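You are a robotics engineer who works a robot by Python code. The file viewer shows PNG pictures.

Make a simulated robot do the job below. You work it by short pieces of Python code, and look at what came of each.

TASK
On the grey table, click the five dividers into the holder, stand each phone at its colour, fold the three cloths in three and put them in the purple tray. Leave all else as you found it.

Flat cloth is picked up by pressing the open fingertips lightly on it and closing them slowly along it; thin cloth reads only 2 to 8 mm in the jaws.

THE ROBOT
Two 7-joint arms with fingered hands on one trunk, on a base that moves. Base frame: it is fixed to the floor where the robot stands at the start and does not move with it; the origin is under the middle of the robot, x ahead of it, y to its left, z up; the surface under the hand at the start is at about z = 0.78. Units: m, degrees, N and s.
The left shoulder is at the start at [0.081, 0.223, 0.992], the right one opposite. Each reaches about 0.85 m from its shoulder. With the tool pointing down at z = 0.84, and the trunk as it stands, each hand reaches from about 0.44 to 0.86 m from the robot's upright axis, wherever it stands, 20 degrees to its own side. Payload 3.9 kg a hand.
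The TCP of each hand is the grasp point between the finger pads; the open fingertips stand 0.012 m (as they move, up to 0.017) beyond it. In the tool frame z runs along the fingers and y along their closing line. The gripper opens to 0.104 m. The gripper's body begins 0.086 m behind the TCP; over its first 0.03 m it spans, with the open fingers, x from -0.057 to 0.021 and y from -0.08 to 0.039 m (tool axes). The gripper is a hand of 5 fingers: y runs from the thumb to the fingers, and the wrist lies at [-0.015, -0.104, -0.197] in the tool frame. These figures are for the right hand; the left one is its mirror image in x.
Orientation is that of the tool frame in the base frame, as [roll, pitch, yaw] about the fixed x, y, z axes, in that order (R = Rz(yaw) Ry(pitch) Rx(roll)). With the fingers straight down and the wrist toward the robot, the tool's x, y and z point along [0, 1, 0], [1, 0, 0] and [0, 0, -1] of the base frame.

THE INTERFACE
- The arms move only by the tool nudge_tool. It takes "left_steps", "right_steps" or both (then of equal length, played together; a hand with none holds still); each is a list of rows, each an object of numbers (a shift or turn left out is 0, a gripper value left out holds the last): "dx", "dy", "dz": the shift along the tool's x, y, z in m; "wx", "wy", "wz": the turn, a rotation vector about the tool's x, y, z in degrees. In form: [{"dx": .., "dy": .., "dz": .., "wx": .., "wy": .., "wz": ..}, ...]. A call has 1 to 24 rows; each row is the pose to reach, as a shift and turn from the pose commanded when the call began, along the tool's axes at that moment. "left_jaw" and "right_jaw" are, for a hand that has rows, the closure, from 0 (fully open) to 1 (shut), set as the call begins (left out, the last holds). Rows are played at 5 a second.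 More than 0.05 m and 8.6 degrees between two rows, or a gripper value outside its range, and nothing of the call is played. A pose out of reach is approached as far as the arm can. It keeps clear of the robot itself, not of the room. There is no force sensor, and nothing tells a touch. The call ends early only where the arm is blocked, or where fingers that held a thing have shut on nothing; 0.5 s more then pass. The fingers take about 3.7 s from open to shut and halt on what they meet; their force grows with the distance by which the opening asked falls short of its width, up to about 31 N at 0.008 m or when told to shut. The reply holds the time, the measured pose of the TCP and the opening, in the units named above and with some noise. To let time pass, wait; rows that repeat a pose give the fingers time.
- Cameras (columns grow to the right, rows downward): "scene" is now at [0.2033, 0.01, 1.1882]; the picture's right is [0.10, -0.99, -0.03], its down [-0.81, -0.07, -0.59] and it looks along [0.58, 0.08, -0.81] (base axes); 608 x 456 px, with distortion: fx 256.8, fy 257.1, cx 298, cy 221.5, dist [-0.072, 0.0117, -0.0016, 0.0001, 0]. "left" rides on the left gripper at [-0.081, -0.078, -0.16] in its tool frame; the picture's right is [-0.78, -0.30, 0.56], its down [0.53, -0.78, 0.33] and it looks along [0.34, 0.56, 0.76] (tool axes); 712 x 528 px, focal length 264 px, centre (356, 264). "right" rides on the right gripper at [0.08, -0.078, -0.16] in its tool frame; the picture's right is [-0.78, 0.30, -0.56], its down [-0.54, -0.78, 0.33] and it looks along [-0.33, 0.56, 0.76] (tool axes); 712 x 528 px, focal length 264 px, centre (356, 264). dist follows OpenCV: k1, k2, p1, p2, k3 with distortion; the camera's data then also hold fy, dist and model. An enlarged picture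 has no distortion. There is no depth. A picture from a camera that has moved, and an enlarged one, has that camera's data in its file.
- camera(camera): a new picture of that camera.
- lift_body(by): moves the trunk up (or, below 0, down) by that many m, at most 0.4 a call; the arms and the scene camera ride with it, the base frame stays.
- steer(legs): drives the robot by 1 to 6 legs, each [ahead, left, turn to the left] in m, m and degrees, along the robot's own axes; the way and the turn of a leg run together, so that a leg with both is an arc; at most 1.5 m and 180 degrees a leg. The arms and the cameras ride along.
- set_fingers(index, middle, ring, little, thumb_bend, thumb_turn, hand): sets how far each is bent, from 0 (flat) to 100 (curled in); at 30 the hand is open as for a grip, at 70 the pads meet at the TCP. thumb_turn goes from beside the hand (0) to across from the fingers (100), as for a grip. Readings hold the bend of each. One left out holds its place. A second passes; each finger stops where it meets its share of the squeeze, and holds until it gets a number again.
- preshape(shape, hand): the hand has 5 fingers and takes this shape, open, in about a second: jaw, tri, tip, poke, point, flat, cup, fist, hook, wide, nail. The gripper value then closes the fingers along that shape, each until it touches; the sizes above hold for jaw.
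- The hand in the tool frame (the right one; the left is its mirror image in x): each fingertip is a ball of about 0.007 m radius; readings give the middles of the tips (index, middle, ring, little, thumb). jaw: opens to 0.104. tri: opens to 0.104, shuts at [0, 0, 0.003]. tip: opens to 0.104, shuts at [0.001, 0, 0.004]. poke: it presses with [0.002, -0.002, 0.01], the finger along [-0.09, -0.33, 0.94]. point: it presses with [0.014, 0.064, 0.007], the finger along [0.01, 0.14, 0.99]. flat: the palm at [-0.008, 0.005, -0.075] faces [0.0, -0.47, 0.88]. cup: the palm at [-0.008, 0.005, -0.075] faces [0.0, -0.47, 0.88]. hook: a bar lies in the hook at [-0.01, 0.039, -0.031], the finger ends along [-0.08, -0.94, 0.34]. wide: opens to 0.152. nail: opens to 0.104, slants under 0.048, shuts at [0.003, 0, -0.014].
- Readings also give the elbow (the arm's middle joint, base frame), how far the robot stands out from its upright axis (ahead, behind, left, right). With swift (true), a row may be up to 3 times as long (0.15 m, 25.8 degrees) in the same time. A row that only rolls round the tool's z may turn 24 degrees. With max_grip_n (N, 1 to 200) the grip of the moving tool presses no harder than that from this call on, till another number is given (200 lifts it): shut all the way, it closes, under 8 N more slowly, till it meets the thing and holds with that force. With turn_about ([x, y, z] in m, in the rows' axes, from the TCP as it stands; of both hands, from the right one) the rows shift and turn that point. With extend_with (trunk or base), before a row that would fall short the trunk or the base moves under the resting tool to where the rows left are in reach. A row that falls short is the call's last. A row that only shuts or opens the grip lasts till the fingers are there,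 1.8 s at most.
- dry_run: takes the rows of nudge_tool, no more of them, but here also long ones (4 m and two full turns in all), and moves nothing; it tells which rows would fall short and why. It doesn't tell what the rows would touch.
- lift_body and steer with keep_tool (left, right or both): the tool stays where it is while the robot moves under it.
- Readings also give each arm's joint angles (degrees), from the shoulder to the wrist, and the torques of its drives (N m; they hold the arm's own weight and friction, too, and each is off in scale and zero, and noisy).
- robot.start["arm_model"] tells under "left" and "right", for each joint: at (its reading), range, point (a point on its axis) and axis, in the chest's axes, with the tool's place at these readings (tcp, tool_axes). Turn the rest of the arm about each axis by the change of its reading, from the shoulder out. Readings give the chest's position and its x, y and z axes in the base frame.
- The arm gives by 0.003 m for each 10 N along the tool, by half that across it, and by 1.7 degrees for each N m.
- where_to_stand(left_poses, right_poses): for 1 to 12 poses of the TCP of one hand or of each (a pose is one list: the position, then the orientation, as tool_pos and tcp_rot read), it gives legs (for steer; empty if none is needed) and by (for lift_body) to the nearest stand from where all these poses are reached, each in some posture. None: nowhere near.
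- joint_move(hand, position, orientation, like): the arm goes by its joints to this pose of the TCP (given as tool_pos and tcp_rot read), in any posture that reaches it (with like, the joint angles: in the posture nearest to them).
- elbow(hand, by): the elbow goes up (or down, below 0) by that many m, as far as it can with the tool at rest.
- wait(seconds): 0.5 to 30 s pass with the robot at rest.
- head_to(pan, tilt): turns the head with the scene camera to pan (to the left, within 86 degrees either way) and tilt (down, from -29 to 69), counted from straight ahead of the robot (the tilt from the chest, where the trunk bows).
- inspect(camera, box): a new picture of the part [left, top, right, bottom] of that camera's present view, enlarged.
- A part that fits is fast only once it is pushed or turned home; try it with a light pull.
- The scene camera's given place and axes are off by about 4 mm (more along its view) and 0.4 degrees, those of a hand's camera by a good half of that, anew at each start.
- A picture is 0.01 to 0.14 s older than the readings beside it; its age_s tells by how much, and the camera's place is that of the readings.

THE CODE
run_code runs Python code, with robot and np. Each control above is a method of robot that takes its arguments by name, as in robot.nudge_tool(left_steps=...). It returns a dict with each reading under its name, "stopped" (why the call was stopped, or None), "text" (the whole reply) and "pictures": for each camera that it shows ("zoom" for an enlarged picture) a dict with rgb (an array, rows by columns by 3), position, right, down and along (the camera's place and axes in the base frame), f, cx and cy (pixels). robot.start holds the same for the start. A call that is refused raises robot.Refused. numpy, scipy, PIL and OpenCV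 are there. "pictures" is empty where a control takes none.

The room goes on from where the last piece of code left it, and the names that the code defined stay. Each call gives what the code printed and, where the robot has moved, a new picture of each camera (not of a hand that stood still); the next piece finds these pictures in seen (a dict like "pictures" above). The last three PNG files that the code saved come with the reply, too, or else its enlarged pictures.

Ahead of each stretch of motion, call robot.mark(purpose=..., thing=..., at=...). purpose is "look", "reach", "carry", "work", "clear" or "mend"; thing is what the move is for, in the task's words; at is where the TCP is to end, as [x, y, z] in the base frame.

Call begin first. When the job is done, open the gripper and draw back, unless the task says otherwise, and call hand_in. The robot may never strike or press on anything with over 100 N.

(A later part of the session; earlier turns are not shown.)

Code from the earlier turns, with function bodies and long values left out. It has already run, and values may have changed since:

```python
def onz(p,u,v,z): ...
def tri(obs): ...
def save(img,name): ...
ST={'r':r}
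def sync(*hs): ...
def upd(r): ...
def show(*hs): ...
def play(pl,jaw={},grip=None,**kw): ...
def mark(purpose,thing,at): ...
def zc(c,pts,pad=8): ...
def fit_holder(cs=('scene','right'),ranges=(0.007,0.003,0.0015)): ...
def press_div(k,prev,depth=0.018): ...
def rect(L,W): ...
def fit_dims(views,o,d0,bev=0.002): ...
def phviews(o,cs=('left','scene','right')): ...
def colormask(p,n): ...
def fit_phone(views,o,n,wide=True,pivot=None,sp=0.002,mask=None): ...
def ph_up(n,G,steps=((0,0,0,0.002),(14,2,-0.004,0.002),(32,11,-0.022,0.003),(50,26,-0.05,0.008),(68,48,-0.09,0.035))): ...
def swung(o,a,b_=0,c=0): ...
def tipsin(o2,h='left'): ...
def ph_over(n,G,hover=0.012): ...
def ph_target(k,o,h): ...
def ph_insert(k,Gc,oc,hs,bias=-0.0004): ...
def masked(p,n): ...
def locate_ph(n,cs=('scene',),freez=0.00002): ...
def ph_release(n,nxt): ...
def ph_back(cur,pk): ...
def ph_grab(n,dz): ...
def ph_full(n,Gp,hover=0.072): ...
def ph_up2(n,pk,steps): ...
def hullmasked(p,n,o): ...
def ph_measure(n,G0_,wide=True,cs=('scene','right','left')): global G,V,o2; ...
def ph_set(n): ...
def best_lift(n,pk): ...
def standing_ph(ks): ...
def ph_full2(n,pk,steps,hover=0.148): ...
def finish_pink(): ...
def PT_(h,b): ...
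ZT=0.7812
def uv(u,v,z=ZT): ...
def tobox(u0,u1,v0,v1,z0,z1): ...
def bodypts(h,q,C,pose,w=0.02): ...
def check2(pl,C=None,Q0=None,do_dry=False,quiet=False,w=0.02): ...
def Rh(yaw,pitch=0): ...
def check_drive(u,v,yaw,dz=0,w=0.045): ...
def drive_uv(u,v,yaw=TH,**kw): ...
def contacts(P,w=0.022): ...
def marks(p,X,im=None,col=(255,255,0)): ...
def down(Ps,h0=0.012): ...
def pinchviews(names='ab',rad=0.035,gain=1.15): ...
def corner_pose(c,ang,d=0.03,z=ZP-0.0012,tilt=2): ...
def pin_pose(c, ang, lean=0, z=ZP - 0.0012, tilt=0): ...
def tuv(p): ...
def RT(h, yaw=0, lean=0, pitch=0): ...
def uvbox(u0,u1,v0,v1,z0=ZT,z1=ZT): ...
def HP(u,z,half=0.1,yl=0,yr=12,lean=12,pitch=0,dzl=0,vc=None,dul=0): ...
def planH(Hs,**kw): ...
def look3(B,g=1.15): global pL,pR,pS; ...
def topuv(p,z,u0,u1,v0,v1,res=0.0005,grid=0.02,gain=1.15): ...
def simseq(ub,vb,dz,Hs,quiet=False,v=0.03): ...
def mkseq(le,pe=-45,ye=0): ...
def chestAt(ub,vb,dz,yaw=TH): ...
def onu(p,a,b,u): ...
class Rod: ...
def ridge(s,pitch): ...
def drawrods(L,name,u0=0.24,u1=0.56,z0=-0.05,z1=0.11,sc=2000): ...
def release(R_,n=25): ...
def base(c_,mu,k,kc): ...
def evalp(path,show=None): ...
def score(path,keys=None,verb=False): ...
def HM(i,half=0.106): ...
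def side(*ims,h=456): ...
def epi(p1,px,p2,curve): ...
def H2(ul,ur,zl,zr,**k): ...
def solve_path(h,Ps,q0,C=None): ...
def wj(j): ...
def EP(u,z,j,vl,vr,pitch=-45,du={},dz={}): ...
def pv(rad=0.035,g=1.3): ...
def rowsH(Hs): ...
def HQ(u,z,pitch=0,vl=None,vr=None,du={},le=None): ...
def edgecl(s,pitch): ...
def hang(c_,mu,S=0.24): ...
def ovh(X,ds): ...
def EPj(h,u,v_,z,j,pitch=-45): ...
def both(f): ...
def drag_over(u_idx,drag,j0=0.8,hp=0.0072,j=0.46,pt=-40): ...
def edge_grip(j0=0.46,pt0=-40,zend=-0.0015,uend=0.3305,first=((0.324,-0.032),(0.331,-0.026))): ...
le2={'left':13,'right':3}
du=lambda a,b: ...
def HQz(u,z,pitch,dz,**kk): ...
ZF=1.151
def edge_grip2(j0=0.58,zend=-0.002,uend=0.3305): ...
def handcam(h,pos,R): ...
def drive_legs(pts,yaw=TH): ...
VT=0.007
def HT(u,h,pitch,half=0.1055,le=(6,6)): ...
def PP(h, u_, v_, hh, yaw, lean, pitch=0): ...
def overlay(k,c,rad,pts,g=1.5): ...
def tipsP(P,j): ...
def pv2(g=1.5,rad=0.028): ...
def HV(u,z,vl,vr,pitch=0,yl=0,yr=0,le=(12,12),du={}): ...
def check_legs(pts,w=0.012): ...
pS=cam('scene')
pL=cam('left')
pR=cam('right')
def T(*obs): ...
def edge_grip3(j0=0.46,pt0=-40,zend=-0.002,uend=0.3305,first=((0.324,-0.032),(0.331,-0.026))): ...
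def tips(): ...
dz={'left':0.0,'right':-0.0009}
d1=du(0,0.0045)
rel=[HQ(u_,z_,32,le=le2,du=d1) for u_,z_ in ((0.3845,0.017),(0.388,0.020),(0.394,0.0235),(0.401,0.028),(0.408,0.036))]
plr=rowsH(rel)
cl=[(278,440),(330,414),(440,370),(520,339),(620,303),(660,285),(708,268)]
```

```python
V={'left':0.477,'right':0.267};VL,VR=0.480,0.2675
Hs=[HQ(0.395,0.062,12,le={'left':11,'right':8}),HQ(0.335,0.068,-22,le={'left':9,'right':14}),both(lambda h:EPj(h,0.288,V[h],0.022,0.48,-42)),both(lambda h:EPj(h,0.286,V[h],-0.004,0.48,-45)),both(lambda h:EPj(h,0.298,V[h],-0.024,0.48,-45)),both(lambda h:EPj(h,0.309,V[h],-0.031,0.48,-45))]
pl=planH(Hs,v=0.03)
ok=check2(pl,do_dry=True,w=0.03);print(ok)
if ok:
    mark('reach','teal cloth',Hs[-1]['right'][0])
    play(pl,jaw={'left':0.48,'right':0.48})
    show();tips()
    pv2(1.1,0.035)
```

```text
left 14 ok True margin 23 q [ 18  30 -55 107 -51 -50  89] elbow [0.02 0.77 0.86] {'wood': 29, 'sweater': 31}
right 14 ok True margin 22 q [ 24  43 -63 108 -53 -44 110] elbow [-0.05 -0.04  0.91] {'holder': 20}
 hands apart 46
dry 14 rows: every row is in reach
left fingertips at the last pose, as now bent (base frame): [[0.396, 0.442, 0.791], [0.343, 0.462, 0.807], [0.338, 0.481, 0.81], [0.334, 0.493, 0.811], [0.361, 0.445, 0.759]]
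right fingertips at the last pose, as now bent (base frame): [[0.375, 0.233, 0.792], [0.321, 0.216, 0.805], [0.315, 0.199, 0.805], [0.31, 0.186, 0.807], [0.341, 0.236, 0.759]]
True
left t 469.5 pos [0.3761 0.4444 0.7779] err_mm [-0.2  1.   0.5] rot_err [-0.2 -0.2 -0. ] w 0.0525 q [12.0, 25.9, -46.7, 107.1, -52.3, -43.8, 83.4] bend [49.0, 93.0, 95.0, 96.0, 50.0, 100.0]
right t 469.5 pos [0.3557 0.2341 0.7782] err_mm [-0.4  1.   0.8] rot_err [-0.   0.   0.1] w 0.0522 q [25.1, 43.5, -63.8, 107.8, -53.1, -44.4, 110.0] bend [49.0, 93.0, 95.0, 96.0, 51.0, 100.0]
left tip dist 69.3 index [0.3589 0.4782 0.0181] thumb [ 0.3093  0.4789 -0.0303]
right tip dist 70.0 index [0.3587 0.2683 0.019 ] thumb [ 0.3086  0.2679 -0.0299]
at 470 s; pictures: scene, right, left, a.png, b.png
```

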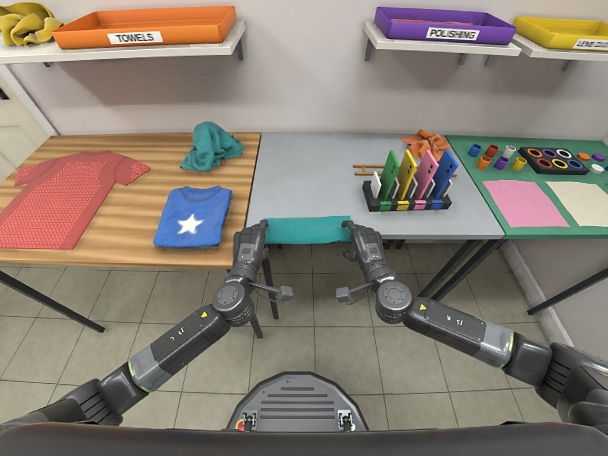

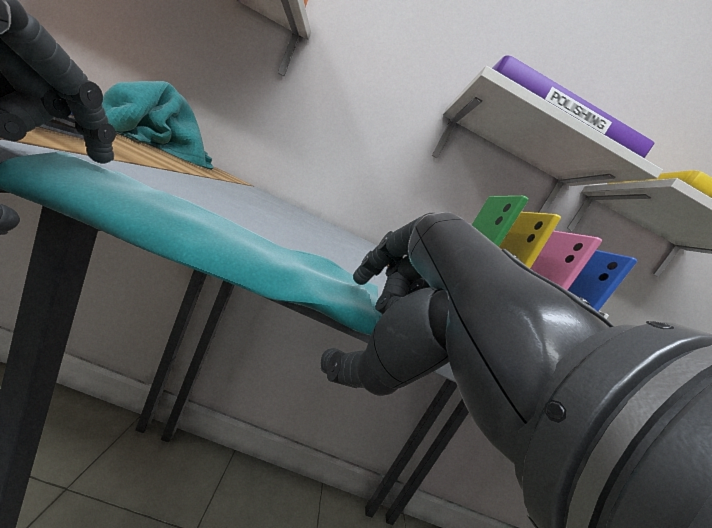

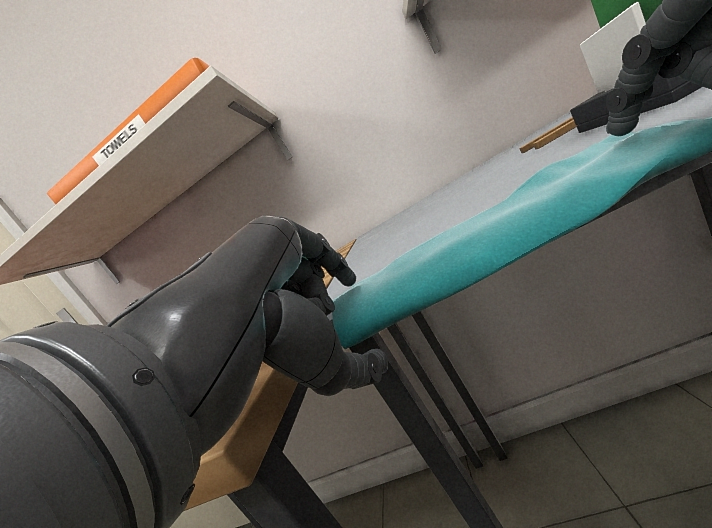

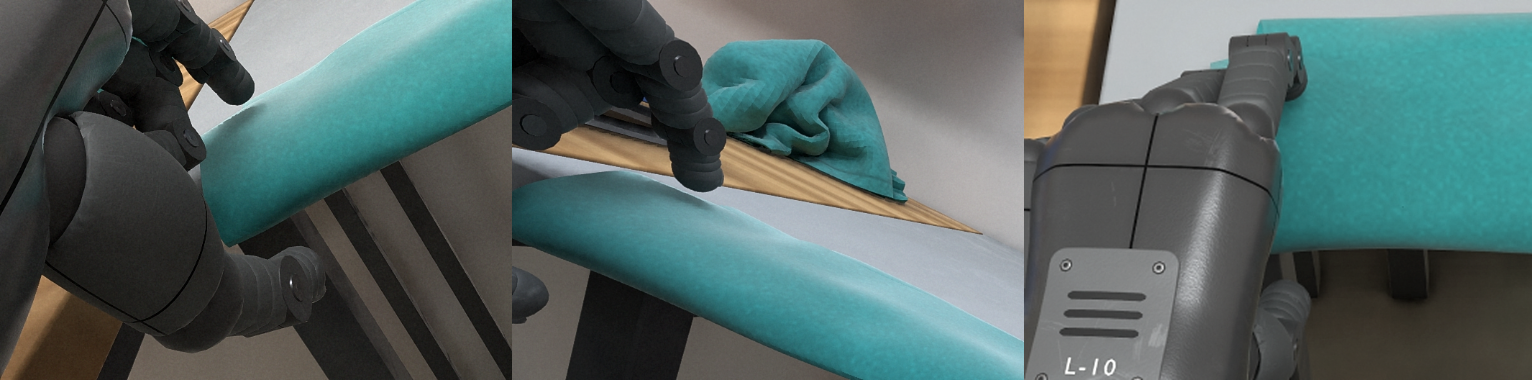

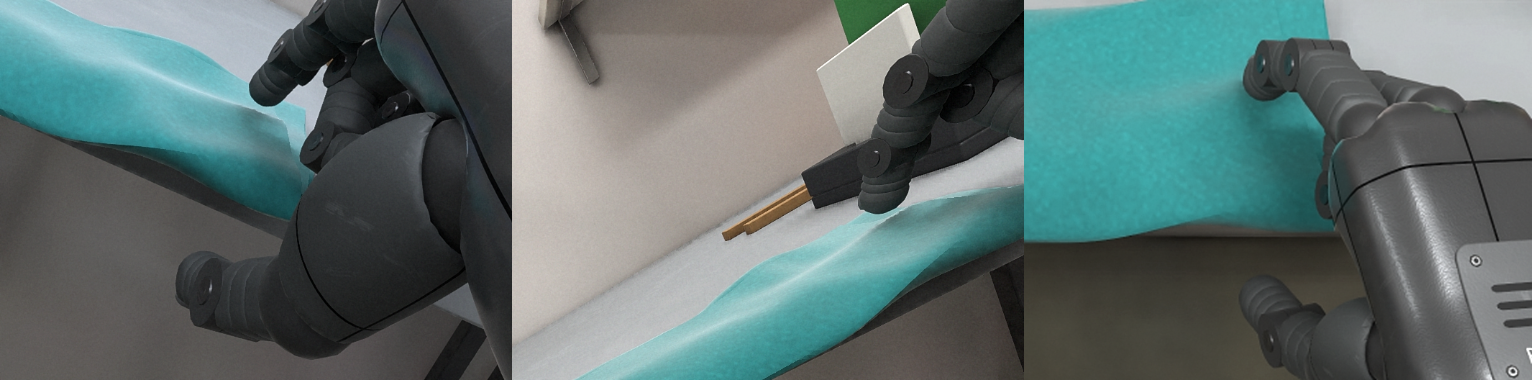

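```python
play(rowsH([both(lambda h:EPj(h,0.321,V[h],-0.033,0.48,-45)),both(lambda h:EPj(h,0.3315,V[h],-0.031,0.48,-45))]))
seq=[(0.332,-0.024),(0.332,-0.017),(0.3315,-0.011),(0.331,-0.007),(0.3305,-0.005),(0.3305,-0.004),(0.3305,-0.003),(0.3305,-0.0025),(0.3305,-0.002),(0.3305,-0.002)]
pl=rowsH([both(lambda h:EPj(h,u_,V[h],z_,min(0.94,0.48+0.054*(i+1)),-45)) for i,(u_,z_) in enumerate(seq)])
play(pl,jaw={'left':1,'right':1},grip=8)
show();tips()
pv2(1.1,0.035)
```

```text
left t 473.0 pos [0.3808 0.4444 0.7899] err_mm [-0.   1.4  0.4] rot_err [-0.2 -0.2 -0.1] w 0.0006 q [13.6, 26.5, -47.0, 108.6, -49.2, -45.1, 81.4] bend [67.0, 93.0, 95.0, 96.0, 68.0, 100.0]
right t 473.0 pos [0.3604 0.2336 0.7904] err_mm [-0.2  0.9  0.9] rot_err [-0.   0.   0.1] w 0.0 q [26.7, 44.1, -63.8, 109.3, -50.2, -44.8, 107.9] bend [66.0, 93.0, 95.0, 97.0, 70.0, 100.0]
left tip dist 17.3 index [0.3443 0.477  0.0106] thumb [ 0.3315  0.4782 -0.0009]
right tip dist 16.3 index [0.3443 0.2702 0.0112] thumb [ 0.3327  0.2687 -0.0002]
at 474 s; pictures: scene, right, left, a.png, b.png
```

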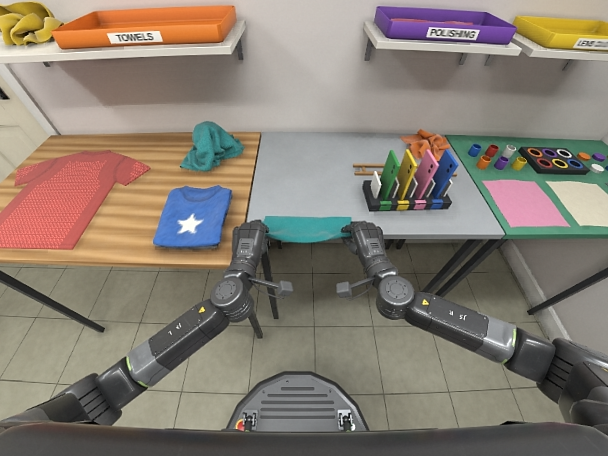

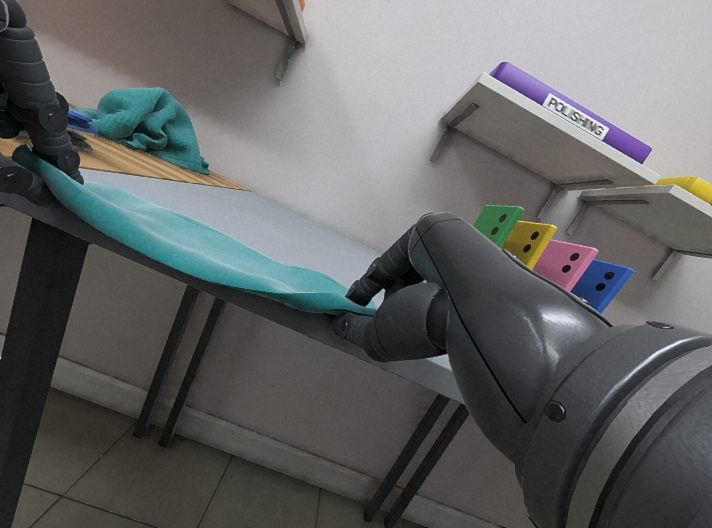

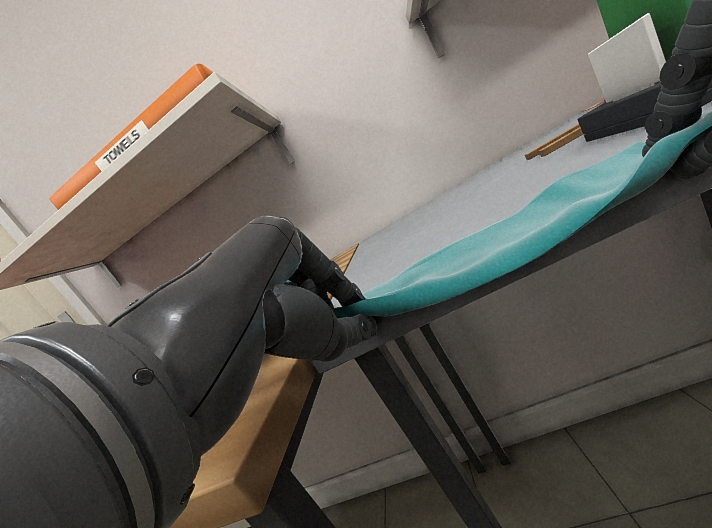

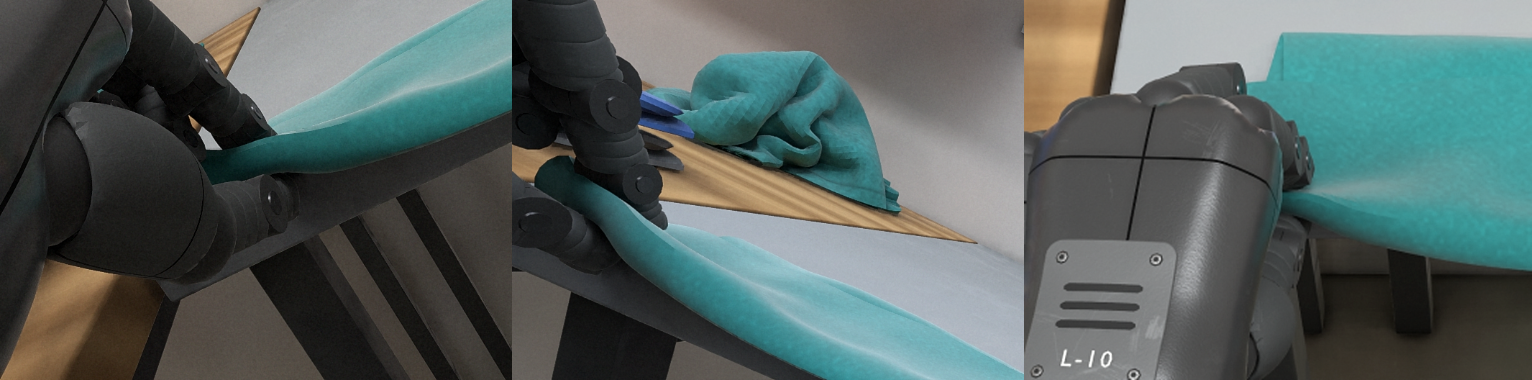

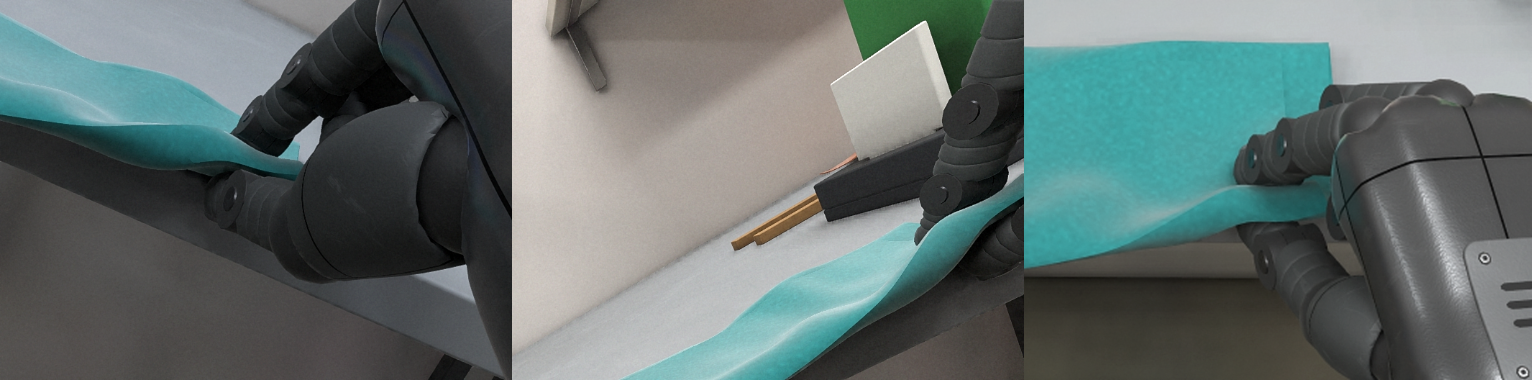

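```python
VL,VR=0.4775,0.2665
Hs=[HQ(0.345,0.04,-42),HQ(0.365,0.10,-34),HQ(0.345,0.38,-22,le={'left':6,'right':6})]
pl=planH(Hs,v=0.035)
ok=check2(pl,do_dry=True,w=0);print(ok)
if ok:
    mark('carry','teal cloth',uv(0.76,0.007,ZF+0.03))
    play(pl)
    show();tips()
    look3(uvbox(0.32,0.38,0.24,0.51,ZT+0.29,ZT+0.41),1.15)
print(VT,ZF)
```

```text
left 13 ok True margin 9 q [  84   25  -45  115   38 -106   59] elbow [0.23 0.72 1.1 ] {}
right 13 ok True margin 17 q [ 99  41 -63 117  52 -91  68] elbow [ 0.11 -0.04  1.17] {}
 hands apart 25
dry 13 rows: every row is in reach
left fingertips at the last pose, as now bent (base frame): [[0.395, 0.439, 1.159], [0.368, 0.458, 1.205], [0.365, 0.477, 1.21], [0.362, 0.488, 1.214], [0.382, 0.443, 1.154]]
right fingertips at the last pose, as now bent (base frame): [[0.376, 0.235, 1.16], [0.343, 0.221, 1.211], [0.335, 0.206, 1.214], [0.334, 0.194, 1.218], [0.361, 0.235, 1.155]]
True
left t 477.5 pos [0.3889 0.4432 1.1615] err_mm [-0.3  1.   0.3] rot_err [-0.1 -0.1  0.1] w 0.0 q [76.5, 15.9, -33.4, 116.3, 26.9, -113.9, 47.4] bend [68.0, 100.0, 100.0, 100.0, 70.0, 100.0]
right t 477.5 pos [0.3682 0.2337 1.1611] err_mm [-0.8  1.5 -0.1] rot_err [ 0.1  0.  -0.3] w 0.0 q [91.6, 37.6, -53.3, 118.2, 48.3, -97.5, 64.1] bend [67.0, 100.0, 100.0, 100.0, 70.0, 100.0]
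left tip dist 15.7 index [0.3511 0.4751 0.378 ] thumb [0.3365 0.4776 0.3727]
right tip dist 15.0 index [0.3507 0.271  0.3783] thumb [0.3367 0.2695 0.3733]
0.007 1.151
at 478 s; pictures: scene, right, left, a.png, b.png, c.png
```

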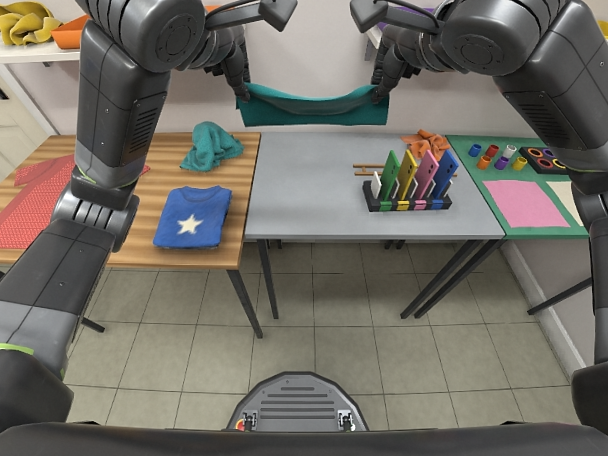

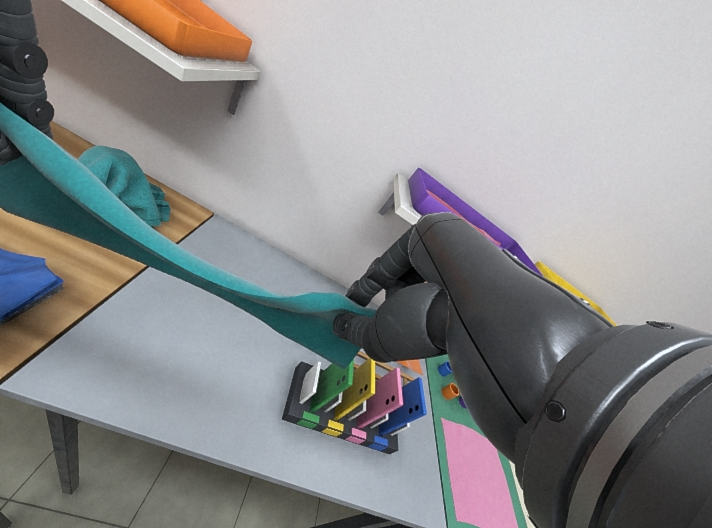

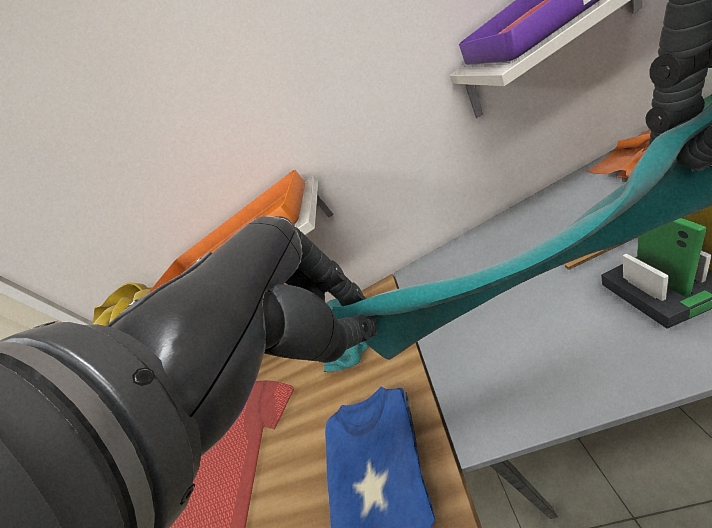

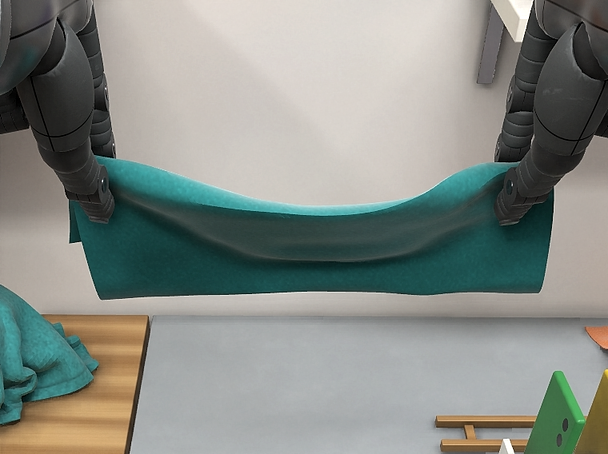

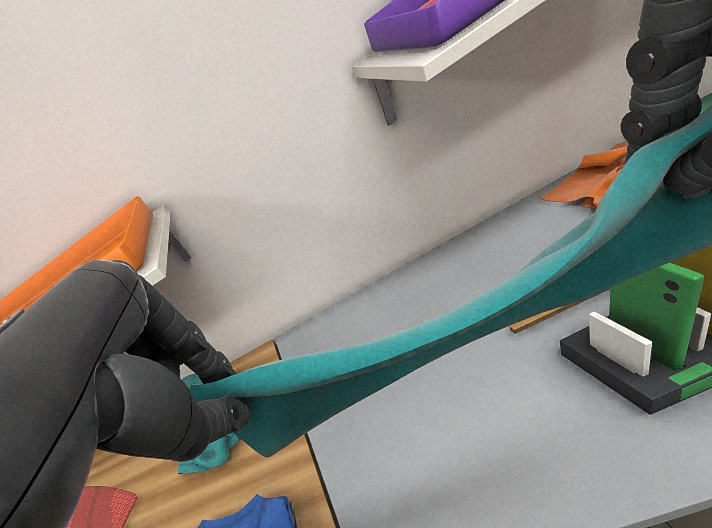

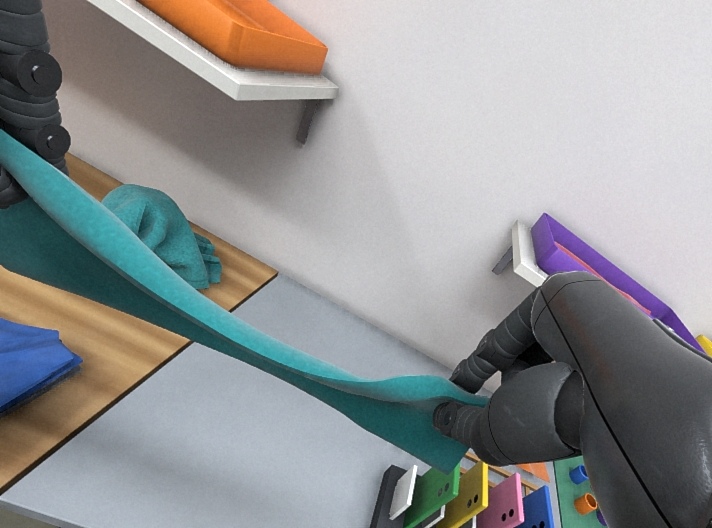

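```python
print(ST['r']['robot x, y, heading'],tuv(ST['r']['robot x, y, heading'][:2]))
mark('carry','teal cloth',uv(0.76,0.007,ZF+0.03))
r=upd(robot.lift_body(by=0.13));sync();print(r['stopped']);show()
legs=[(-0.06,0.385),(0.115,0.02)]
ok=check_legs(legs);print(ok)
simseq(0.115,0.02,0,[('a',[HT(0.77,0.125,-32,0.108)]),('b',[HT(0.818,0.085,-40,0.108)]),('c',[HT(0.795,0.063,-37,0.108),HT(0.755,0.03,-27,0.108)]),('d',[HT(0.735,0.07,-18,0.108),HT(0.68,0.085,-12,0.108),HT(0.615,0.07,-8,0.108)])])
```

```text
[-0.1341, 0.4052, -5.4] [-0.1723  0.3905]
None
left t 479.6 pos [0.3891 0.4436 1.2908] err_mm [0. 0. 0.] rot_err [0. 0. 0.] w 0.0 q [68.1, 9.3, -27.1, 113.1, 17.9, -113.6, 37.6] bend [68.0, 100.0, 100.0, 100.0, 70.0, 100.0]
right t 479.6 pos [0.3689 0.2336 1.2908] err_mm [0. 0. 0.] rot_err [0. 0. 0.] w 0.0 q [75.6, 27.8, -38.3, 115.0, 36.7, -104.2, 51.3] bend [67.0, 100.0, 100.0, 100.0, 70.0, 100.0]
{}
True
a l ok1 m5 q[ 72  18 -40  90  19 -78  41] el[0.43 0.33 1.19] r ok1 m15 q[ 77  26 -49  91  27 -74  47] el[ 0.42 -0.33  1.22] apart 30 {}
b l ok1 m40 q[ 66  17 -42  84  10 -61  44] el[0.42 0.33 1.16] r ok1 m46 q[ 71  25 -51  85  16 -58  50] el[ 0.42 -0.33  1.18] apart 30 {'wall': 23}
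c l ok1 m38 q[ 62  20 -42  95  17 -77  44] el[0.41 0.34 1.14] r ok1 m43 q[ 67  29 -51  96  24 -72  51] el[ 0.4  -0.35  1.17] apart 30 {'shelf': 20, 'trayF': 10, 'trayL': 26, 'trayR': 26}
d l ok1 m12 q[  79   30  -52  111   49 -102   63] el[0.42 0.39 1.23] r ok1 m20 q[ 86  38 -60 112  56 -94  65] el[ 0.4  -0.39  1.26] apart 30 {}
at 480 s; pictures: scene, right, left
```

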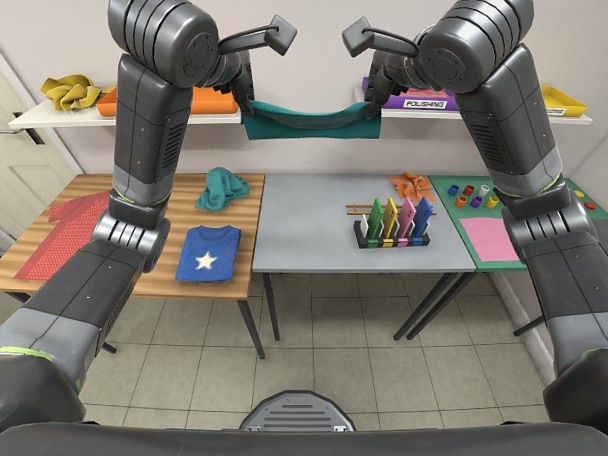

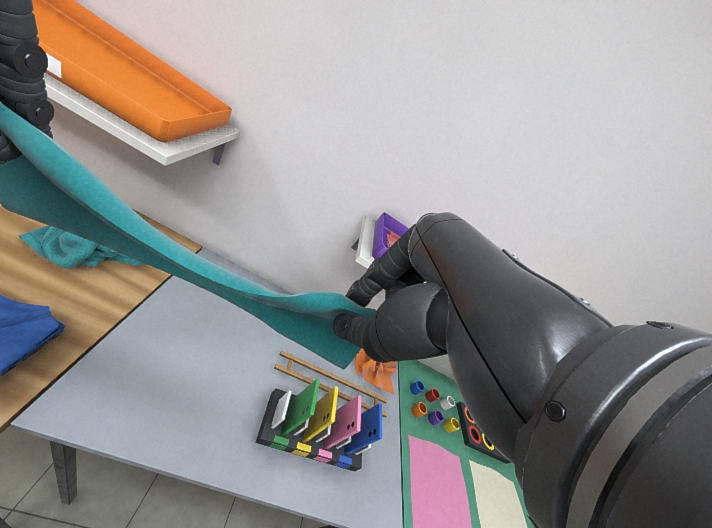

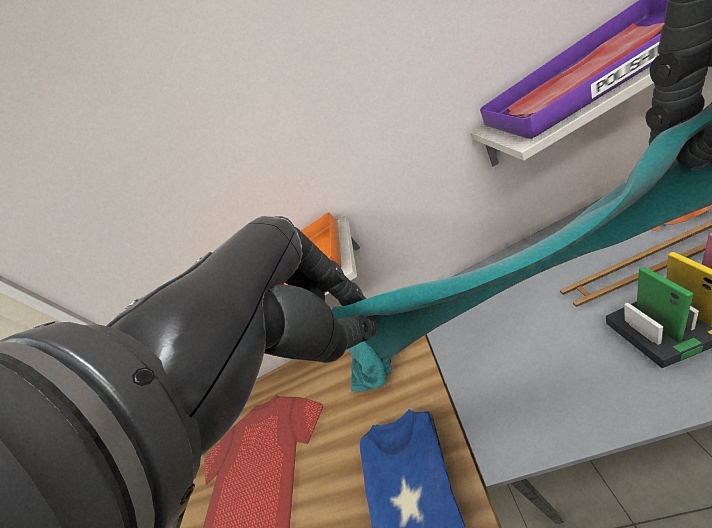

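```python
drive_legs(legs)
show();tips()
look3(uvbox(0.66,0.85,-0.16,0.18,ZF,ZF+0.04),1.15)
```

```text
base [0.1139 0.0251] -6.1 None
left t 484.1 pos [0.6377 0.0409 1.2914] err_mm [0. 0. 0.] rot_err [0. 0. 0.] w 0.0 q [68.3, 9.3, -27.1, 113.0, 18.0, -113.6, 37.6] bend [68.0, 100.0, 100.0, 100.0, 70.0, 100.0]
right t 484.1 pos [ 0.616  -0.1692  1.2911] err_mm [0. 0. 0.] rot_err [0. 0. 0.] w 0.0 q [75.7, 27.9, -38.2, 114.9, 37.0, -104.2, 51.2] bend [67.0, 100.0, 100.0, 100.0, 70.0, 100.0]
left tip dist 15.7 index [0.6373 0.0985 0.5079] thumb [0.6227 0.1011 0.5026]
right tip dist 15.0 index [ 0.636  -0.1063  0.5083] thumb [ 0.6219 -0.1078  0.5033]
at 484 s; pictures: scene, right, left, a.png, b.png, c.png
```

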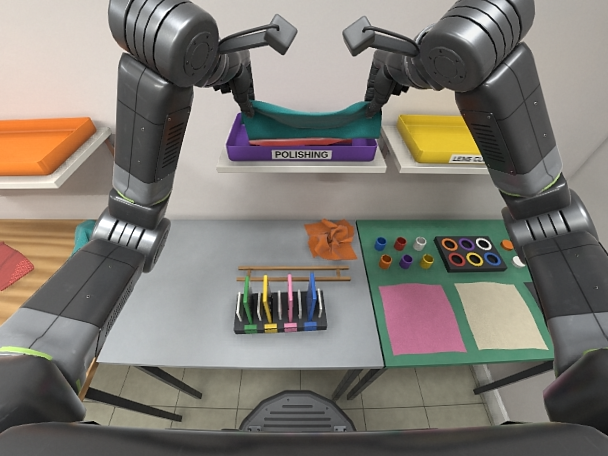

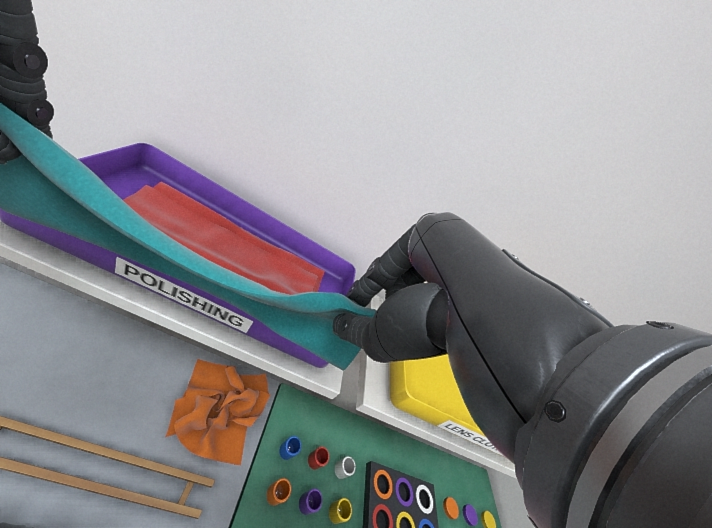

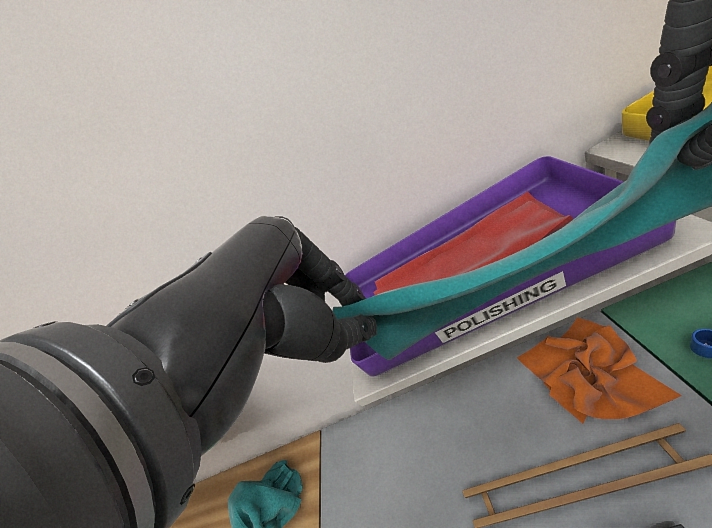

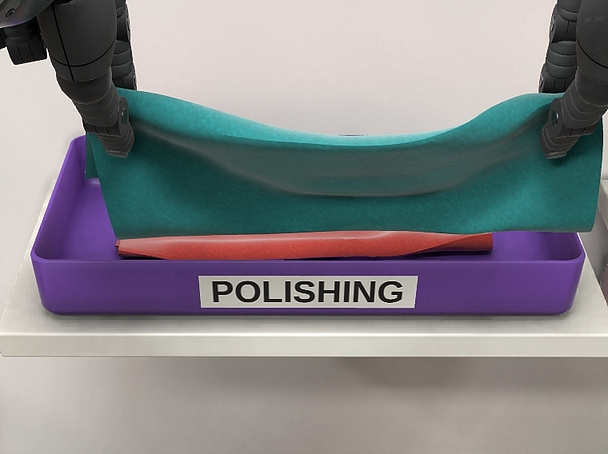

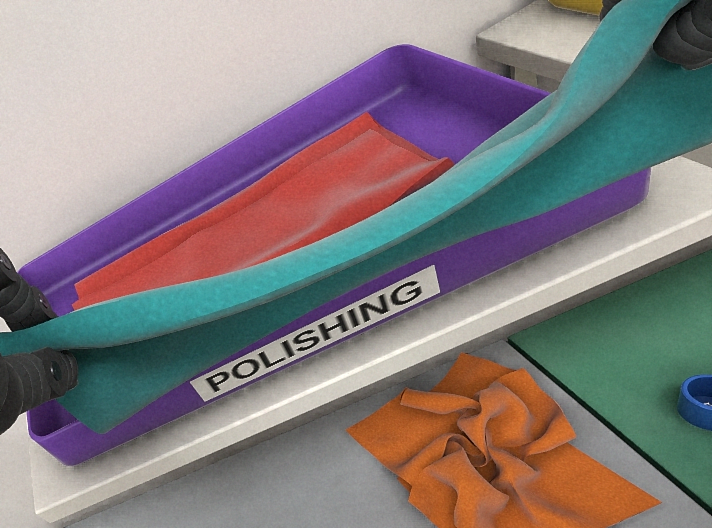

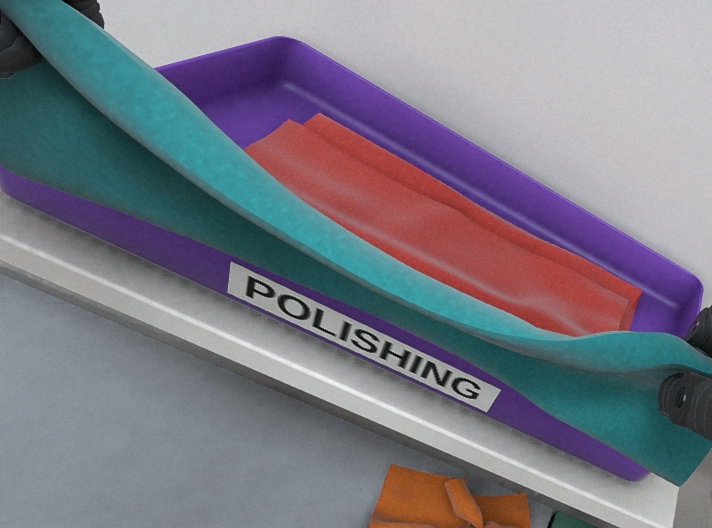

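```python
def P(nm,obs,z0=None):
    X,e=tri(obs); print(nm,np.round(tuv(X)-[0,0,ZT if z0 is None else z0],4),e); return X
P('red farR',[(pL,366,112),(pR,641,290)],ZF)
P('red farL',[(pL,74,286),(pR,319,113)],ZF)
P('red topR',[(pL,371,129),(pR,628,298)],ZF)
P('red topL',[(pL,71,306),(pR,290,120)],ZF)
P('red nearR',[(pL,449,158),(pS,493,234)],ZF)
P('tray farR rim',[(pL,402,45),(pR,699,281)],ZF)
P('tray farL rim',[(pL,22,270),(pR,279,36)],ZF)
P('teal botL',[(pL,103,433),(pS,113,238)],ZF)
P('teal botR',[(pR,681,487),(pS,592,232)],ZF)
p=zc('scene',uvbox(0.72,0.76,-0.14,0.15,ZF,ZF+0.04),2);save(np.clip(p['rgb']*1.2,0,255),'a.png')
for px in ((116,240),(116,255),(300,235),(300,258),(493,234),(493,252)):
    print(px,[np.round(tuv(onz(pS,*px,ZF+h_))[:2],3) for h_ in (0.005,0.015,0.025)])
```

```text
red farR [ 0.8168 -0.1148  0.0164] [0.0004, 0.0004]
red farL [0.8179 0.1314 0.0111] [0.0005, 0.0005]
red topR [ 0.8007 -0.1072  0.0152] [0.0005, 0.0005]
red topL [0.807  0.1413 0.0029] [0.0004, 0.0004]
red nearR [ 0.7375 -0.113   0.0199] [0.0002, 0.0002]
tray farR rim [ 0.8209 -0.1477  0.0477] [0.0003, 0.0003]
tray farL rim [0.8025 0.1509 0.0601] [0.0009, 0.0009]
teal botL [0.6316 0.1118 0.0769] [0.0005, 0.0005]
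teal botR [ 0.6239 -0.1376  0.085 ] [0.0009, 0.0009]
(116, 240) [array([0.757, 0.136]), array([0.739, 0.133]), array([0.722, 0.129])]
(116, 255) [array([0.738, 0.134]), array([0.721, 0.13 ]), array([0.704, 0.127])]
(300, 235) [array([0.763, 0.012]), array([0.745, 0.012]), array([0.728, 0.013])]
(300, 258) [array([0.734, 0.012]), array([0.717, 0.013]), array([0.7  , 0.013])]
(493, 234) [array([ 0.764, -0.12 ]), array([ 0.747, -0.115]), array([ 0.729, -0.111])]
(493, 252) [array([ 0.741, -0.116]), array([ 0.724, -0.112]), array([ 0.707, -0.108])]
at 484 s; pictures: a.png
```

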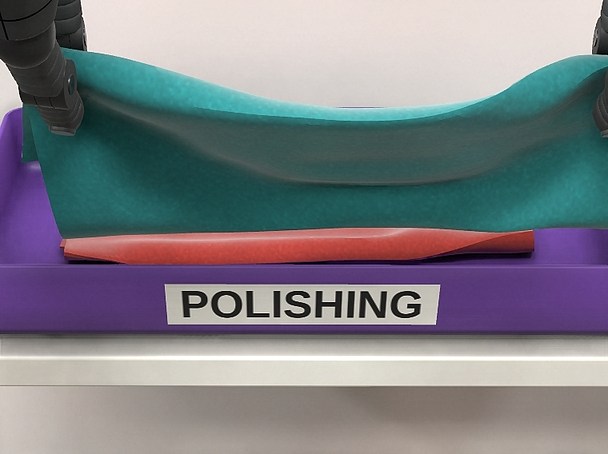

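```python
VT=0.014;hf=0.1075
Hs=[HT(0.765,0.13,-32,hf),HT(0.814,0.088,-40,hf)]
pl=planH(Hs,v=0.025)
ok=check2(pl,do_dry=True,w=0);print(ok)
if ok:
    play(pl)
    show();tips()
    look3(uvbox(0.70,0.85,-0.14,0.16,ZF,ZF+0.10),1.15)
```

```text
left 10 ok True margin 5 q [ 66  18 -41  85  11 -62  43] elbow [0.45 0.29 1.16] {'wall': 38}
right 10 ok True margin 15 q [ 74  25 -55  85  16 -59  54] elbow [ 0.39 -0.37  1.2 ] {'wall': 38}
 hands apart 25
dry 10 rows: every row is in reach
left fingertips at the last pose, as now bent (base frame): [[0.828, 0.04, 1.239], [0.784, 0.062, 1.282], [0.781, 0.08, 1.285], [0.78, 0.092, 1.286], [0.816, 0.043, 1.23]]
right fingertips at the last pose, as now bent (base frame): [[0.809, -0.168, 1.24], [0.761, -0.181, 1.283], [0.754, -0.197, 1.284], [0.751, -0.209, 1.287], [0.797, -0.168, 1.231]]
True
left t 487.3 pos [0.8213 0.0443 1.2389] err_mm [-0.6  1.4 -0.1] rot_err [0.1 0.1 0.1] w 0.0 q [61.3, 12.7, -31.2, 86.3, 6.5, -63.9, 34.3] bend [68.0, 100.0, 100.0, 100.0, 70.0, 100.0]
right t 487.3 pos [ 0.8009 -0.1704  1.24  ] err_mm [-0.4  0.7  1. ] rot_err [-0.1 -0.   0.1] w 0.0 q [68.3, 21.2, -45.1, 85.8, 13.3, -60.9, 45.9] bend [67.0, 100.0, 100.0, 100.0, 70.0, 100.0]
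left tip dist 13.9 index [0.8201 0.1195 0.4574] thumb [0.8092 0.1207 0.449 ]
right tip dist 15.0 index [ 0.8203 -0.0897  0.4593] thumb [ 0.8085 -0.0913  0.4502]
at 487 s; pictures: scene, right, left, a.png, b.png, c.png
```

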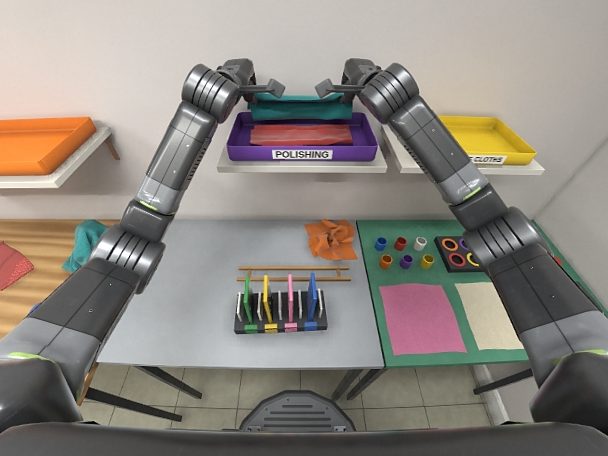

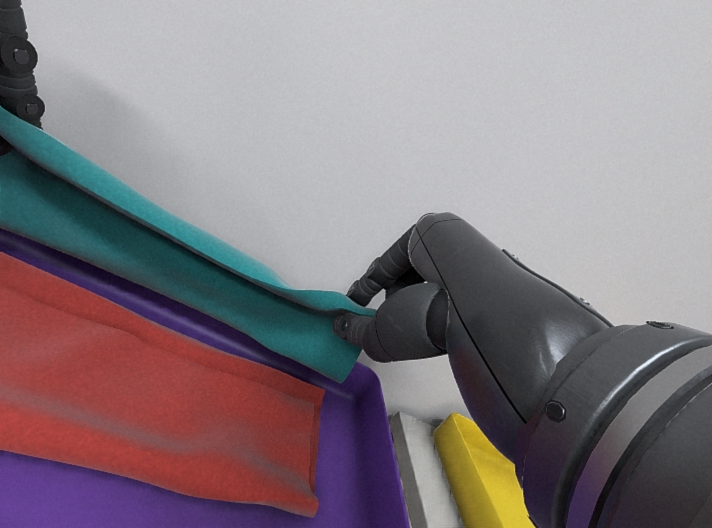

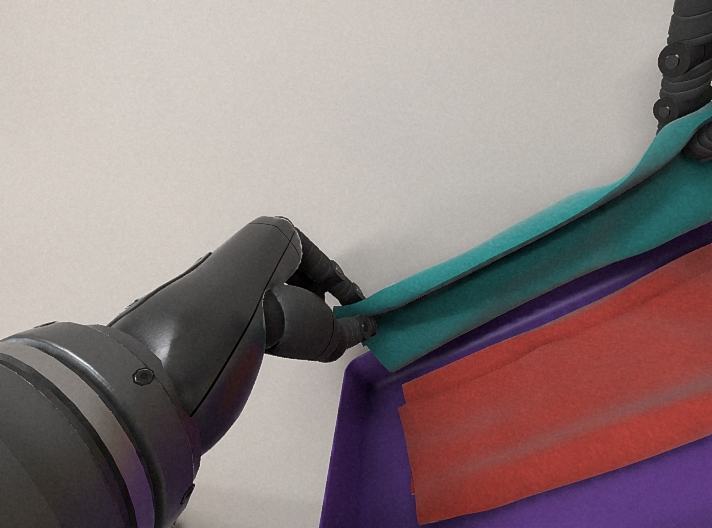

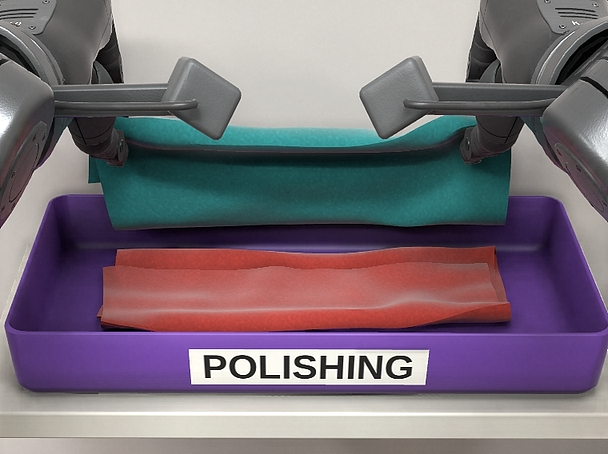

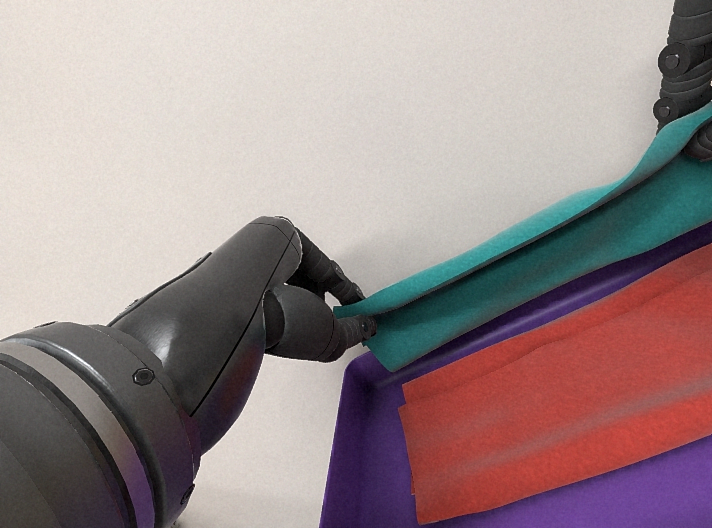

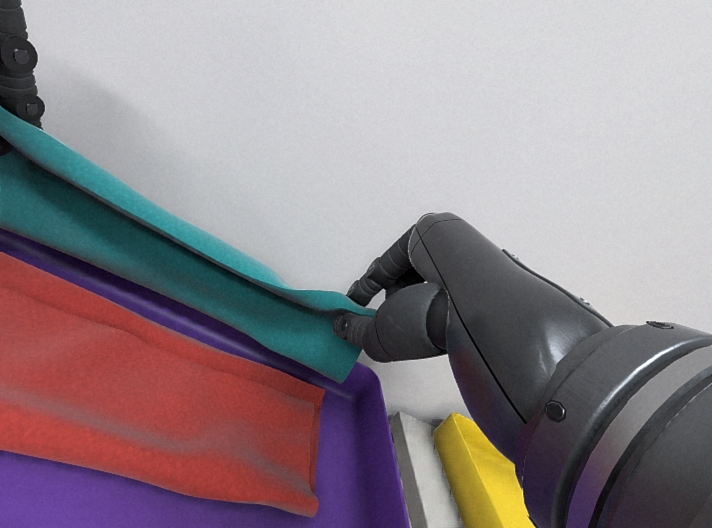

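```python
P('teal botL',[(pL,390,373),(pS,114,229)],ZF)
P('teal botR',[(pR,341,383),(pS,505,225)],ZF)
P('red farL',[(pL,402,385),(pS,117,249)],ZF)
P('red farR',[(pR,325,390),(pS,496,247)],ZF)
P('red topL',[(pL,398,408),(pS,103,267)],ZF)
P('red nearL',[(pL,419,525),(pS,102,322)],ZF)
P('red nearR',[(pR,314,517),(pS,511,312)],ZF)
for px in ((60,197),(553,197),(8,325)):
    print(px,np.round(tuv(onz(pS,*px,1.19)),4))
```

```text
teal botL [0.8141 0.1306 0.0297] [0.0009, 0.0009]
teal botR [ 0.8104 -0.1184  0.0341] [0.0006, 0.0006]
red farL [0.8136 0.1293 0.0158] [0.0004, 0.0004]
red farR [ 0.8194 -0.1163  0.0146] [0.0002, 0.0002]
red topL [0.799  0.1372 0.011 ] [0.0004, 0.0004]
red nearL [0.7248 0.1286 0.0155] [0.0, 0.0]
red nearR [ 0.7331 -0.1123  0.0171] [0.0004, 0.0004]
(60, 197) [0.8378 0.1662 1.19  ]
(553, 197) [ 0.8387 -0.1525  1.19  ]
(8, 325) [0.6812 0.1709 1.19  ]
at 487 s; pictures: none, as the robot has not moved
```

```python
Hs=[HT(0.813,0.072,-40,hf),HT(0.797,0.064,-37,hf),HT(0.775,0.050,-31,hf),HT(0.7575,0.035,-27,hf)]
pl=planH(Hs,v=0.012)
ok=check2(pl,do_dry=True,w=0);print(ok)
if ok:
    play(pl)
    show();tips()
    look3(uvbox(0.70,0.85,-0.14,0.16,ZF,ZF+0.05),1.15)
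```

```text
left 9 ok True margin 36 q [ 57  14 -31  94  12 -79  35] elbow [0.43 0.27 1.11] {'shelf': 35, 'trayF': 27, 'trayL': 31, 'wall': 39}
right 9 ok True margin 41 q [ 65  24 -45  94  21 -74  46] elbow [ 0.37 -0.36  1.15] {'shelf': 35, 'trayF': 27, 'trayR': 31, 'wall': 39}
 hands apart 29
dry 9 rows: every row is in reach
left fingertips at the last pose, as now bent (base frame): [[0.772, 0.045, 1.184], [0.739, 0.066, 1.237], [0.736, 0.084, 1.24], [0.735, 0.097, 1.242], [0.759, 0.049, 1.179]]
right fingertips at the last pose, as now bent (base frame): [[0.753, -0.163, 1.185], [0.715, -0.177, 1.237], [0.709, -0.193, 1.24], [0.706, -0.205, 1.243], [0.739, -0.163, 1.179]]
True
left t 489.7 pos [0.7652 0.0503 1.1859] err_mm [-0.5  2.  -0.1] rot_err [ 0.  -0.1  0. ] w 0.0 q [56.7, 14.1, -30.5, 95.4, 11.9, -79.3, 34.3] bend [68.0, 100.0, 100.0, 100.0, 70.0, 100.0]
right t 489.7 pos [ 0.7451 -0.165   1.1874] err_mm [0.  0.7 1.4] rot_err [-0.2 -0.2  0.2] w 0.0 q [65.0, 24.1, -45.4, 94.8, 21.3, -74.5, 46.5] bend [67.0, 100.0, 100.0, 100.0, 70.0, 100.0]
left tip dist 14.5 index [0.7635 0.1201 0.4029] thumb [0.7506 0.1217 0.3966]
right tip dist 15.0 index [ 0.7642 -0.0897  0.4052] thumb [ 0.7507 -0.0913  0.3989]
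at 490 s; pictures: scene, right, left, a.png, b.png, c.png
```

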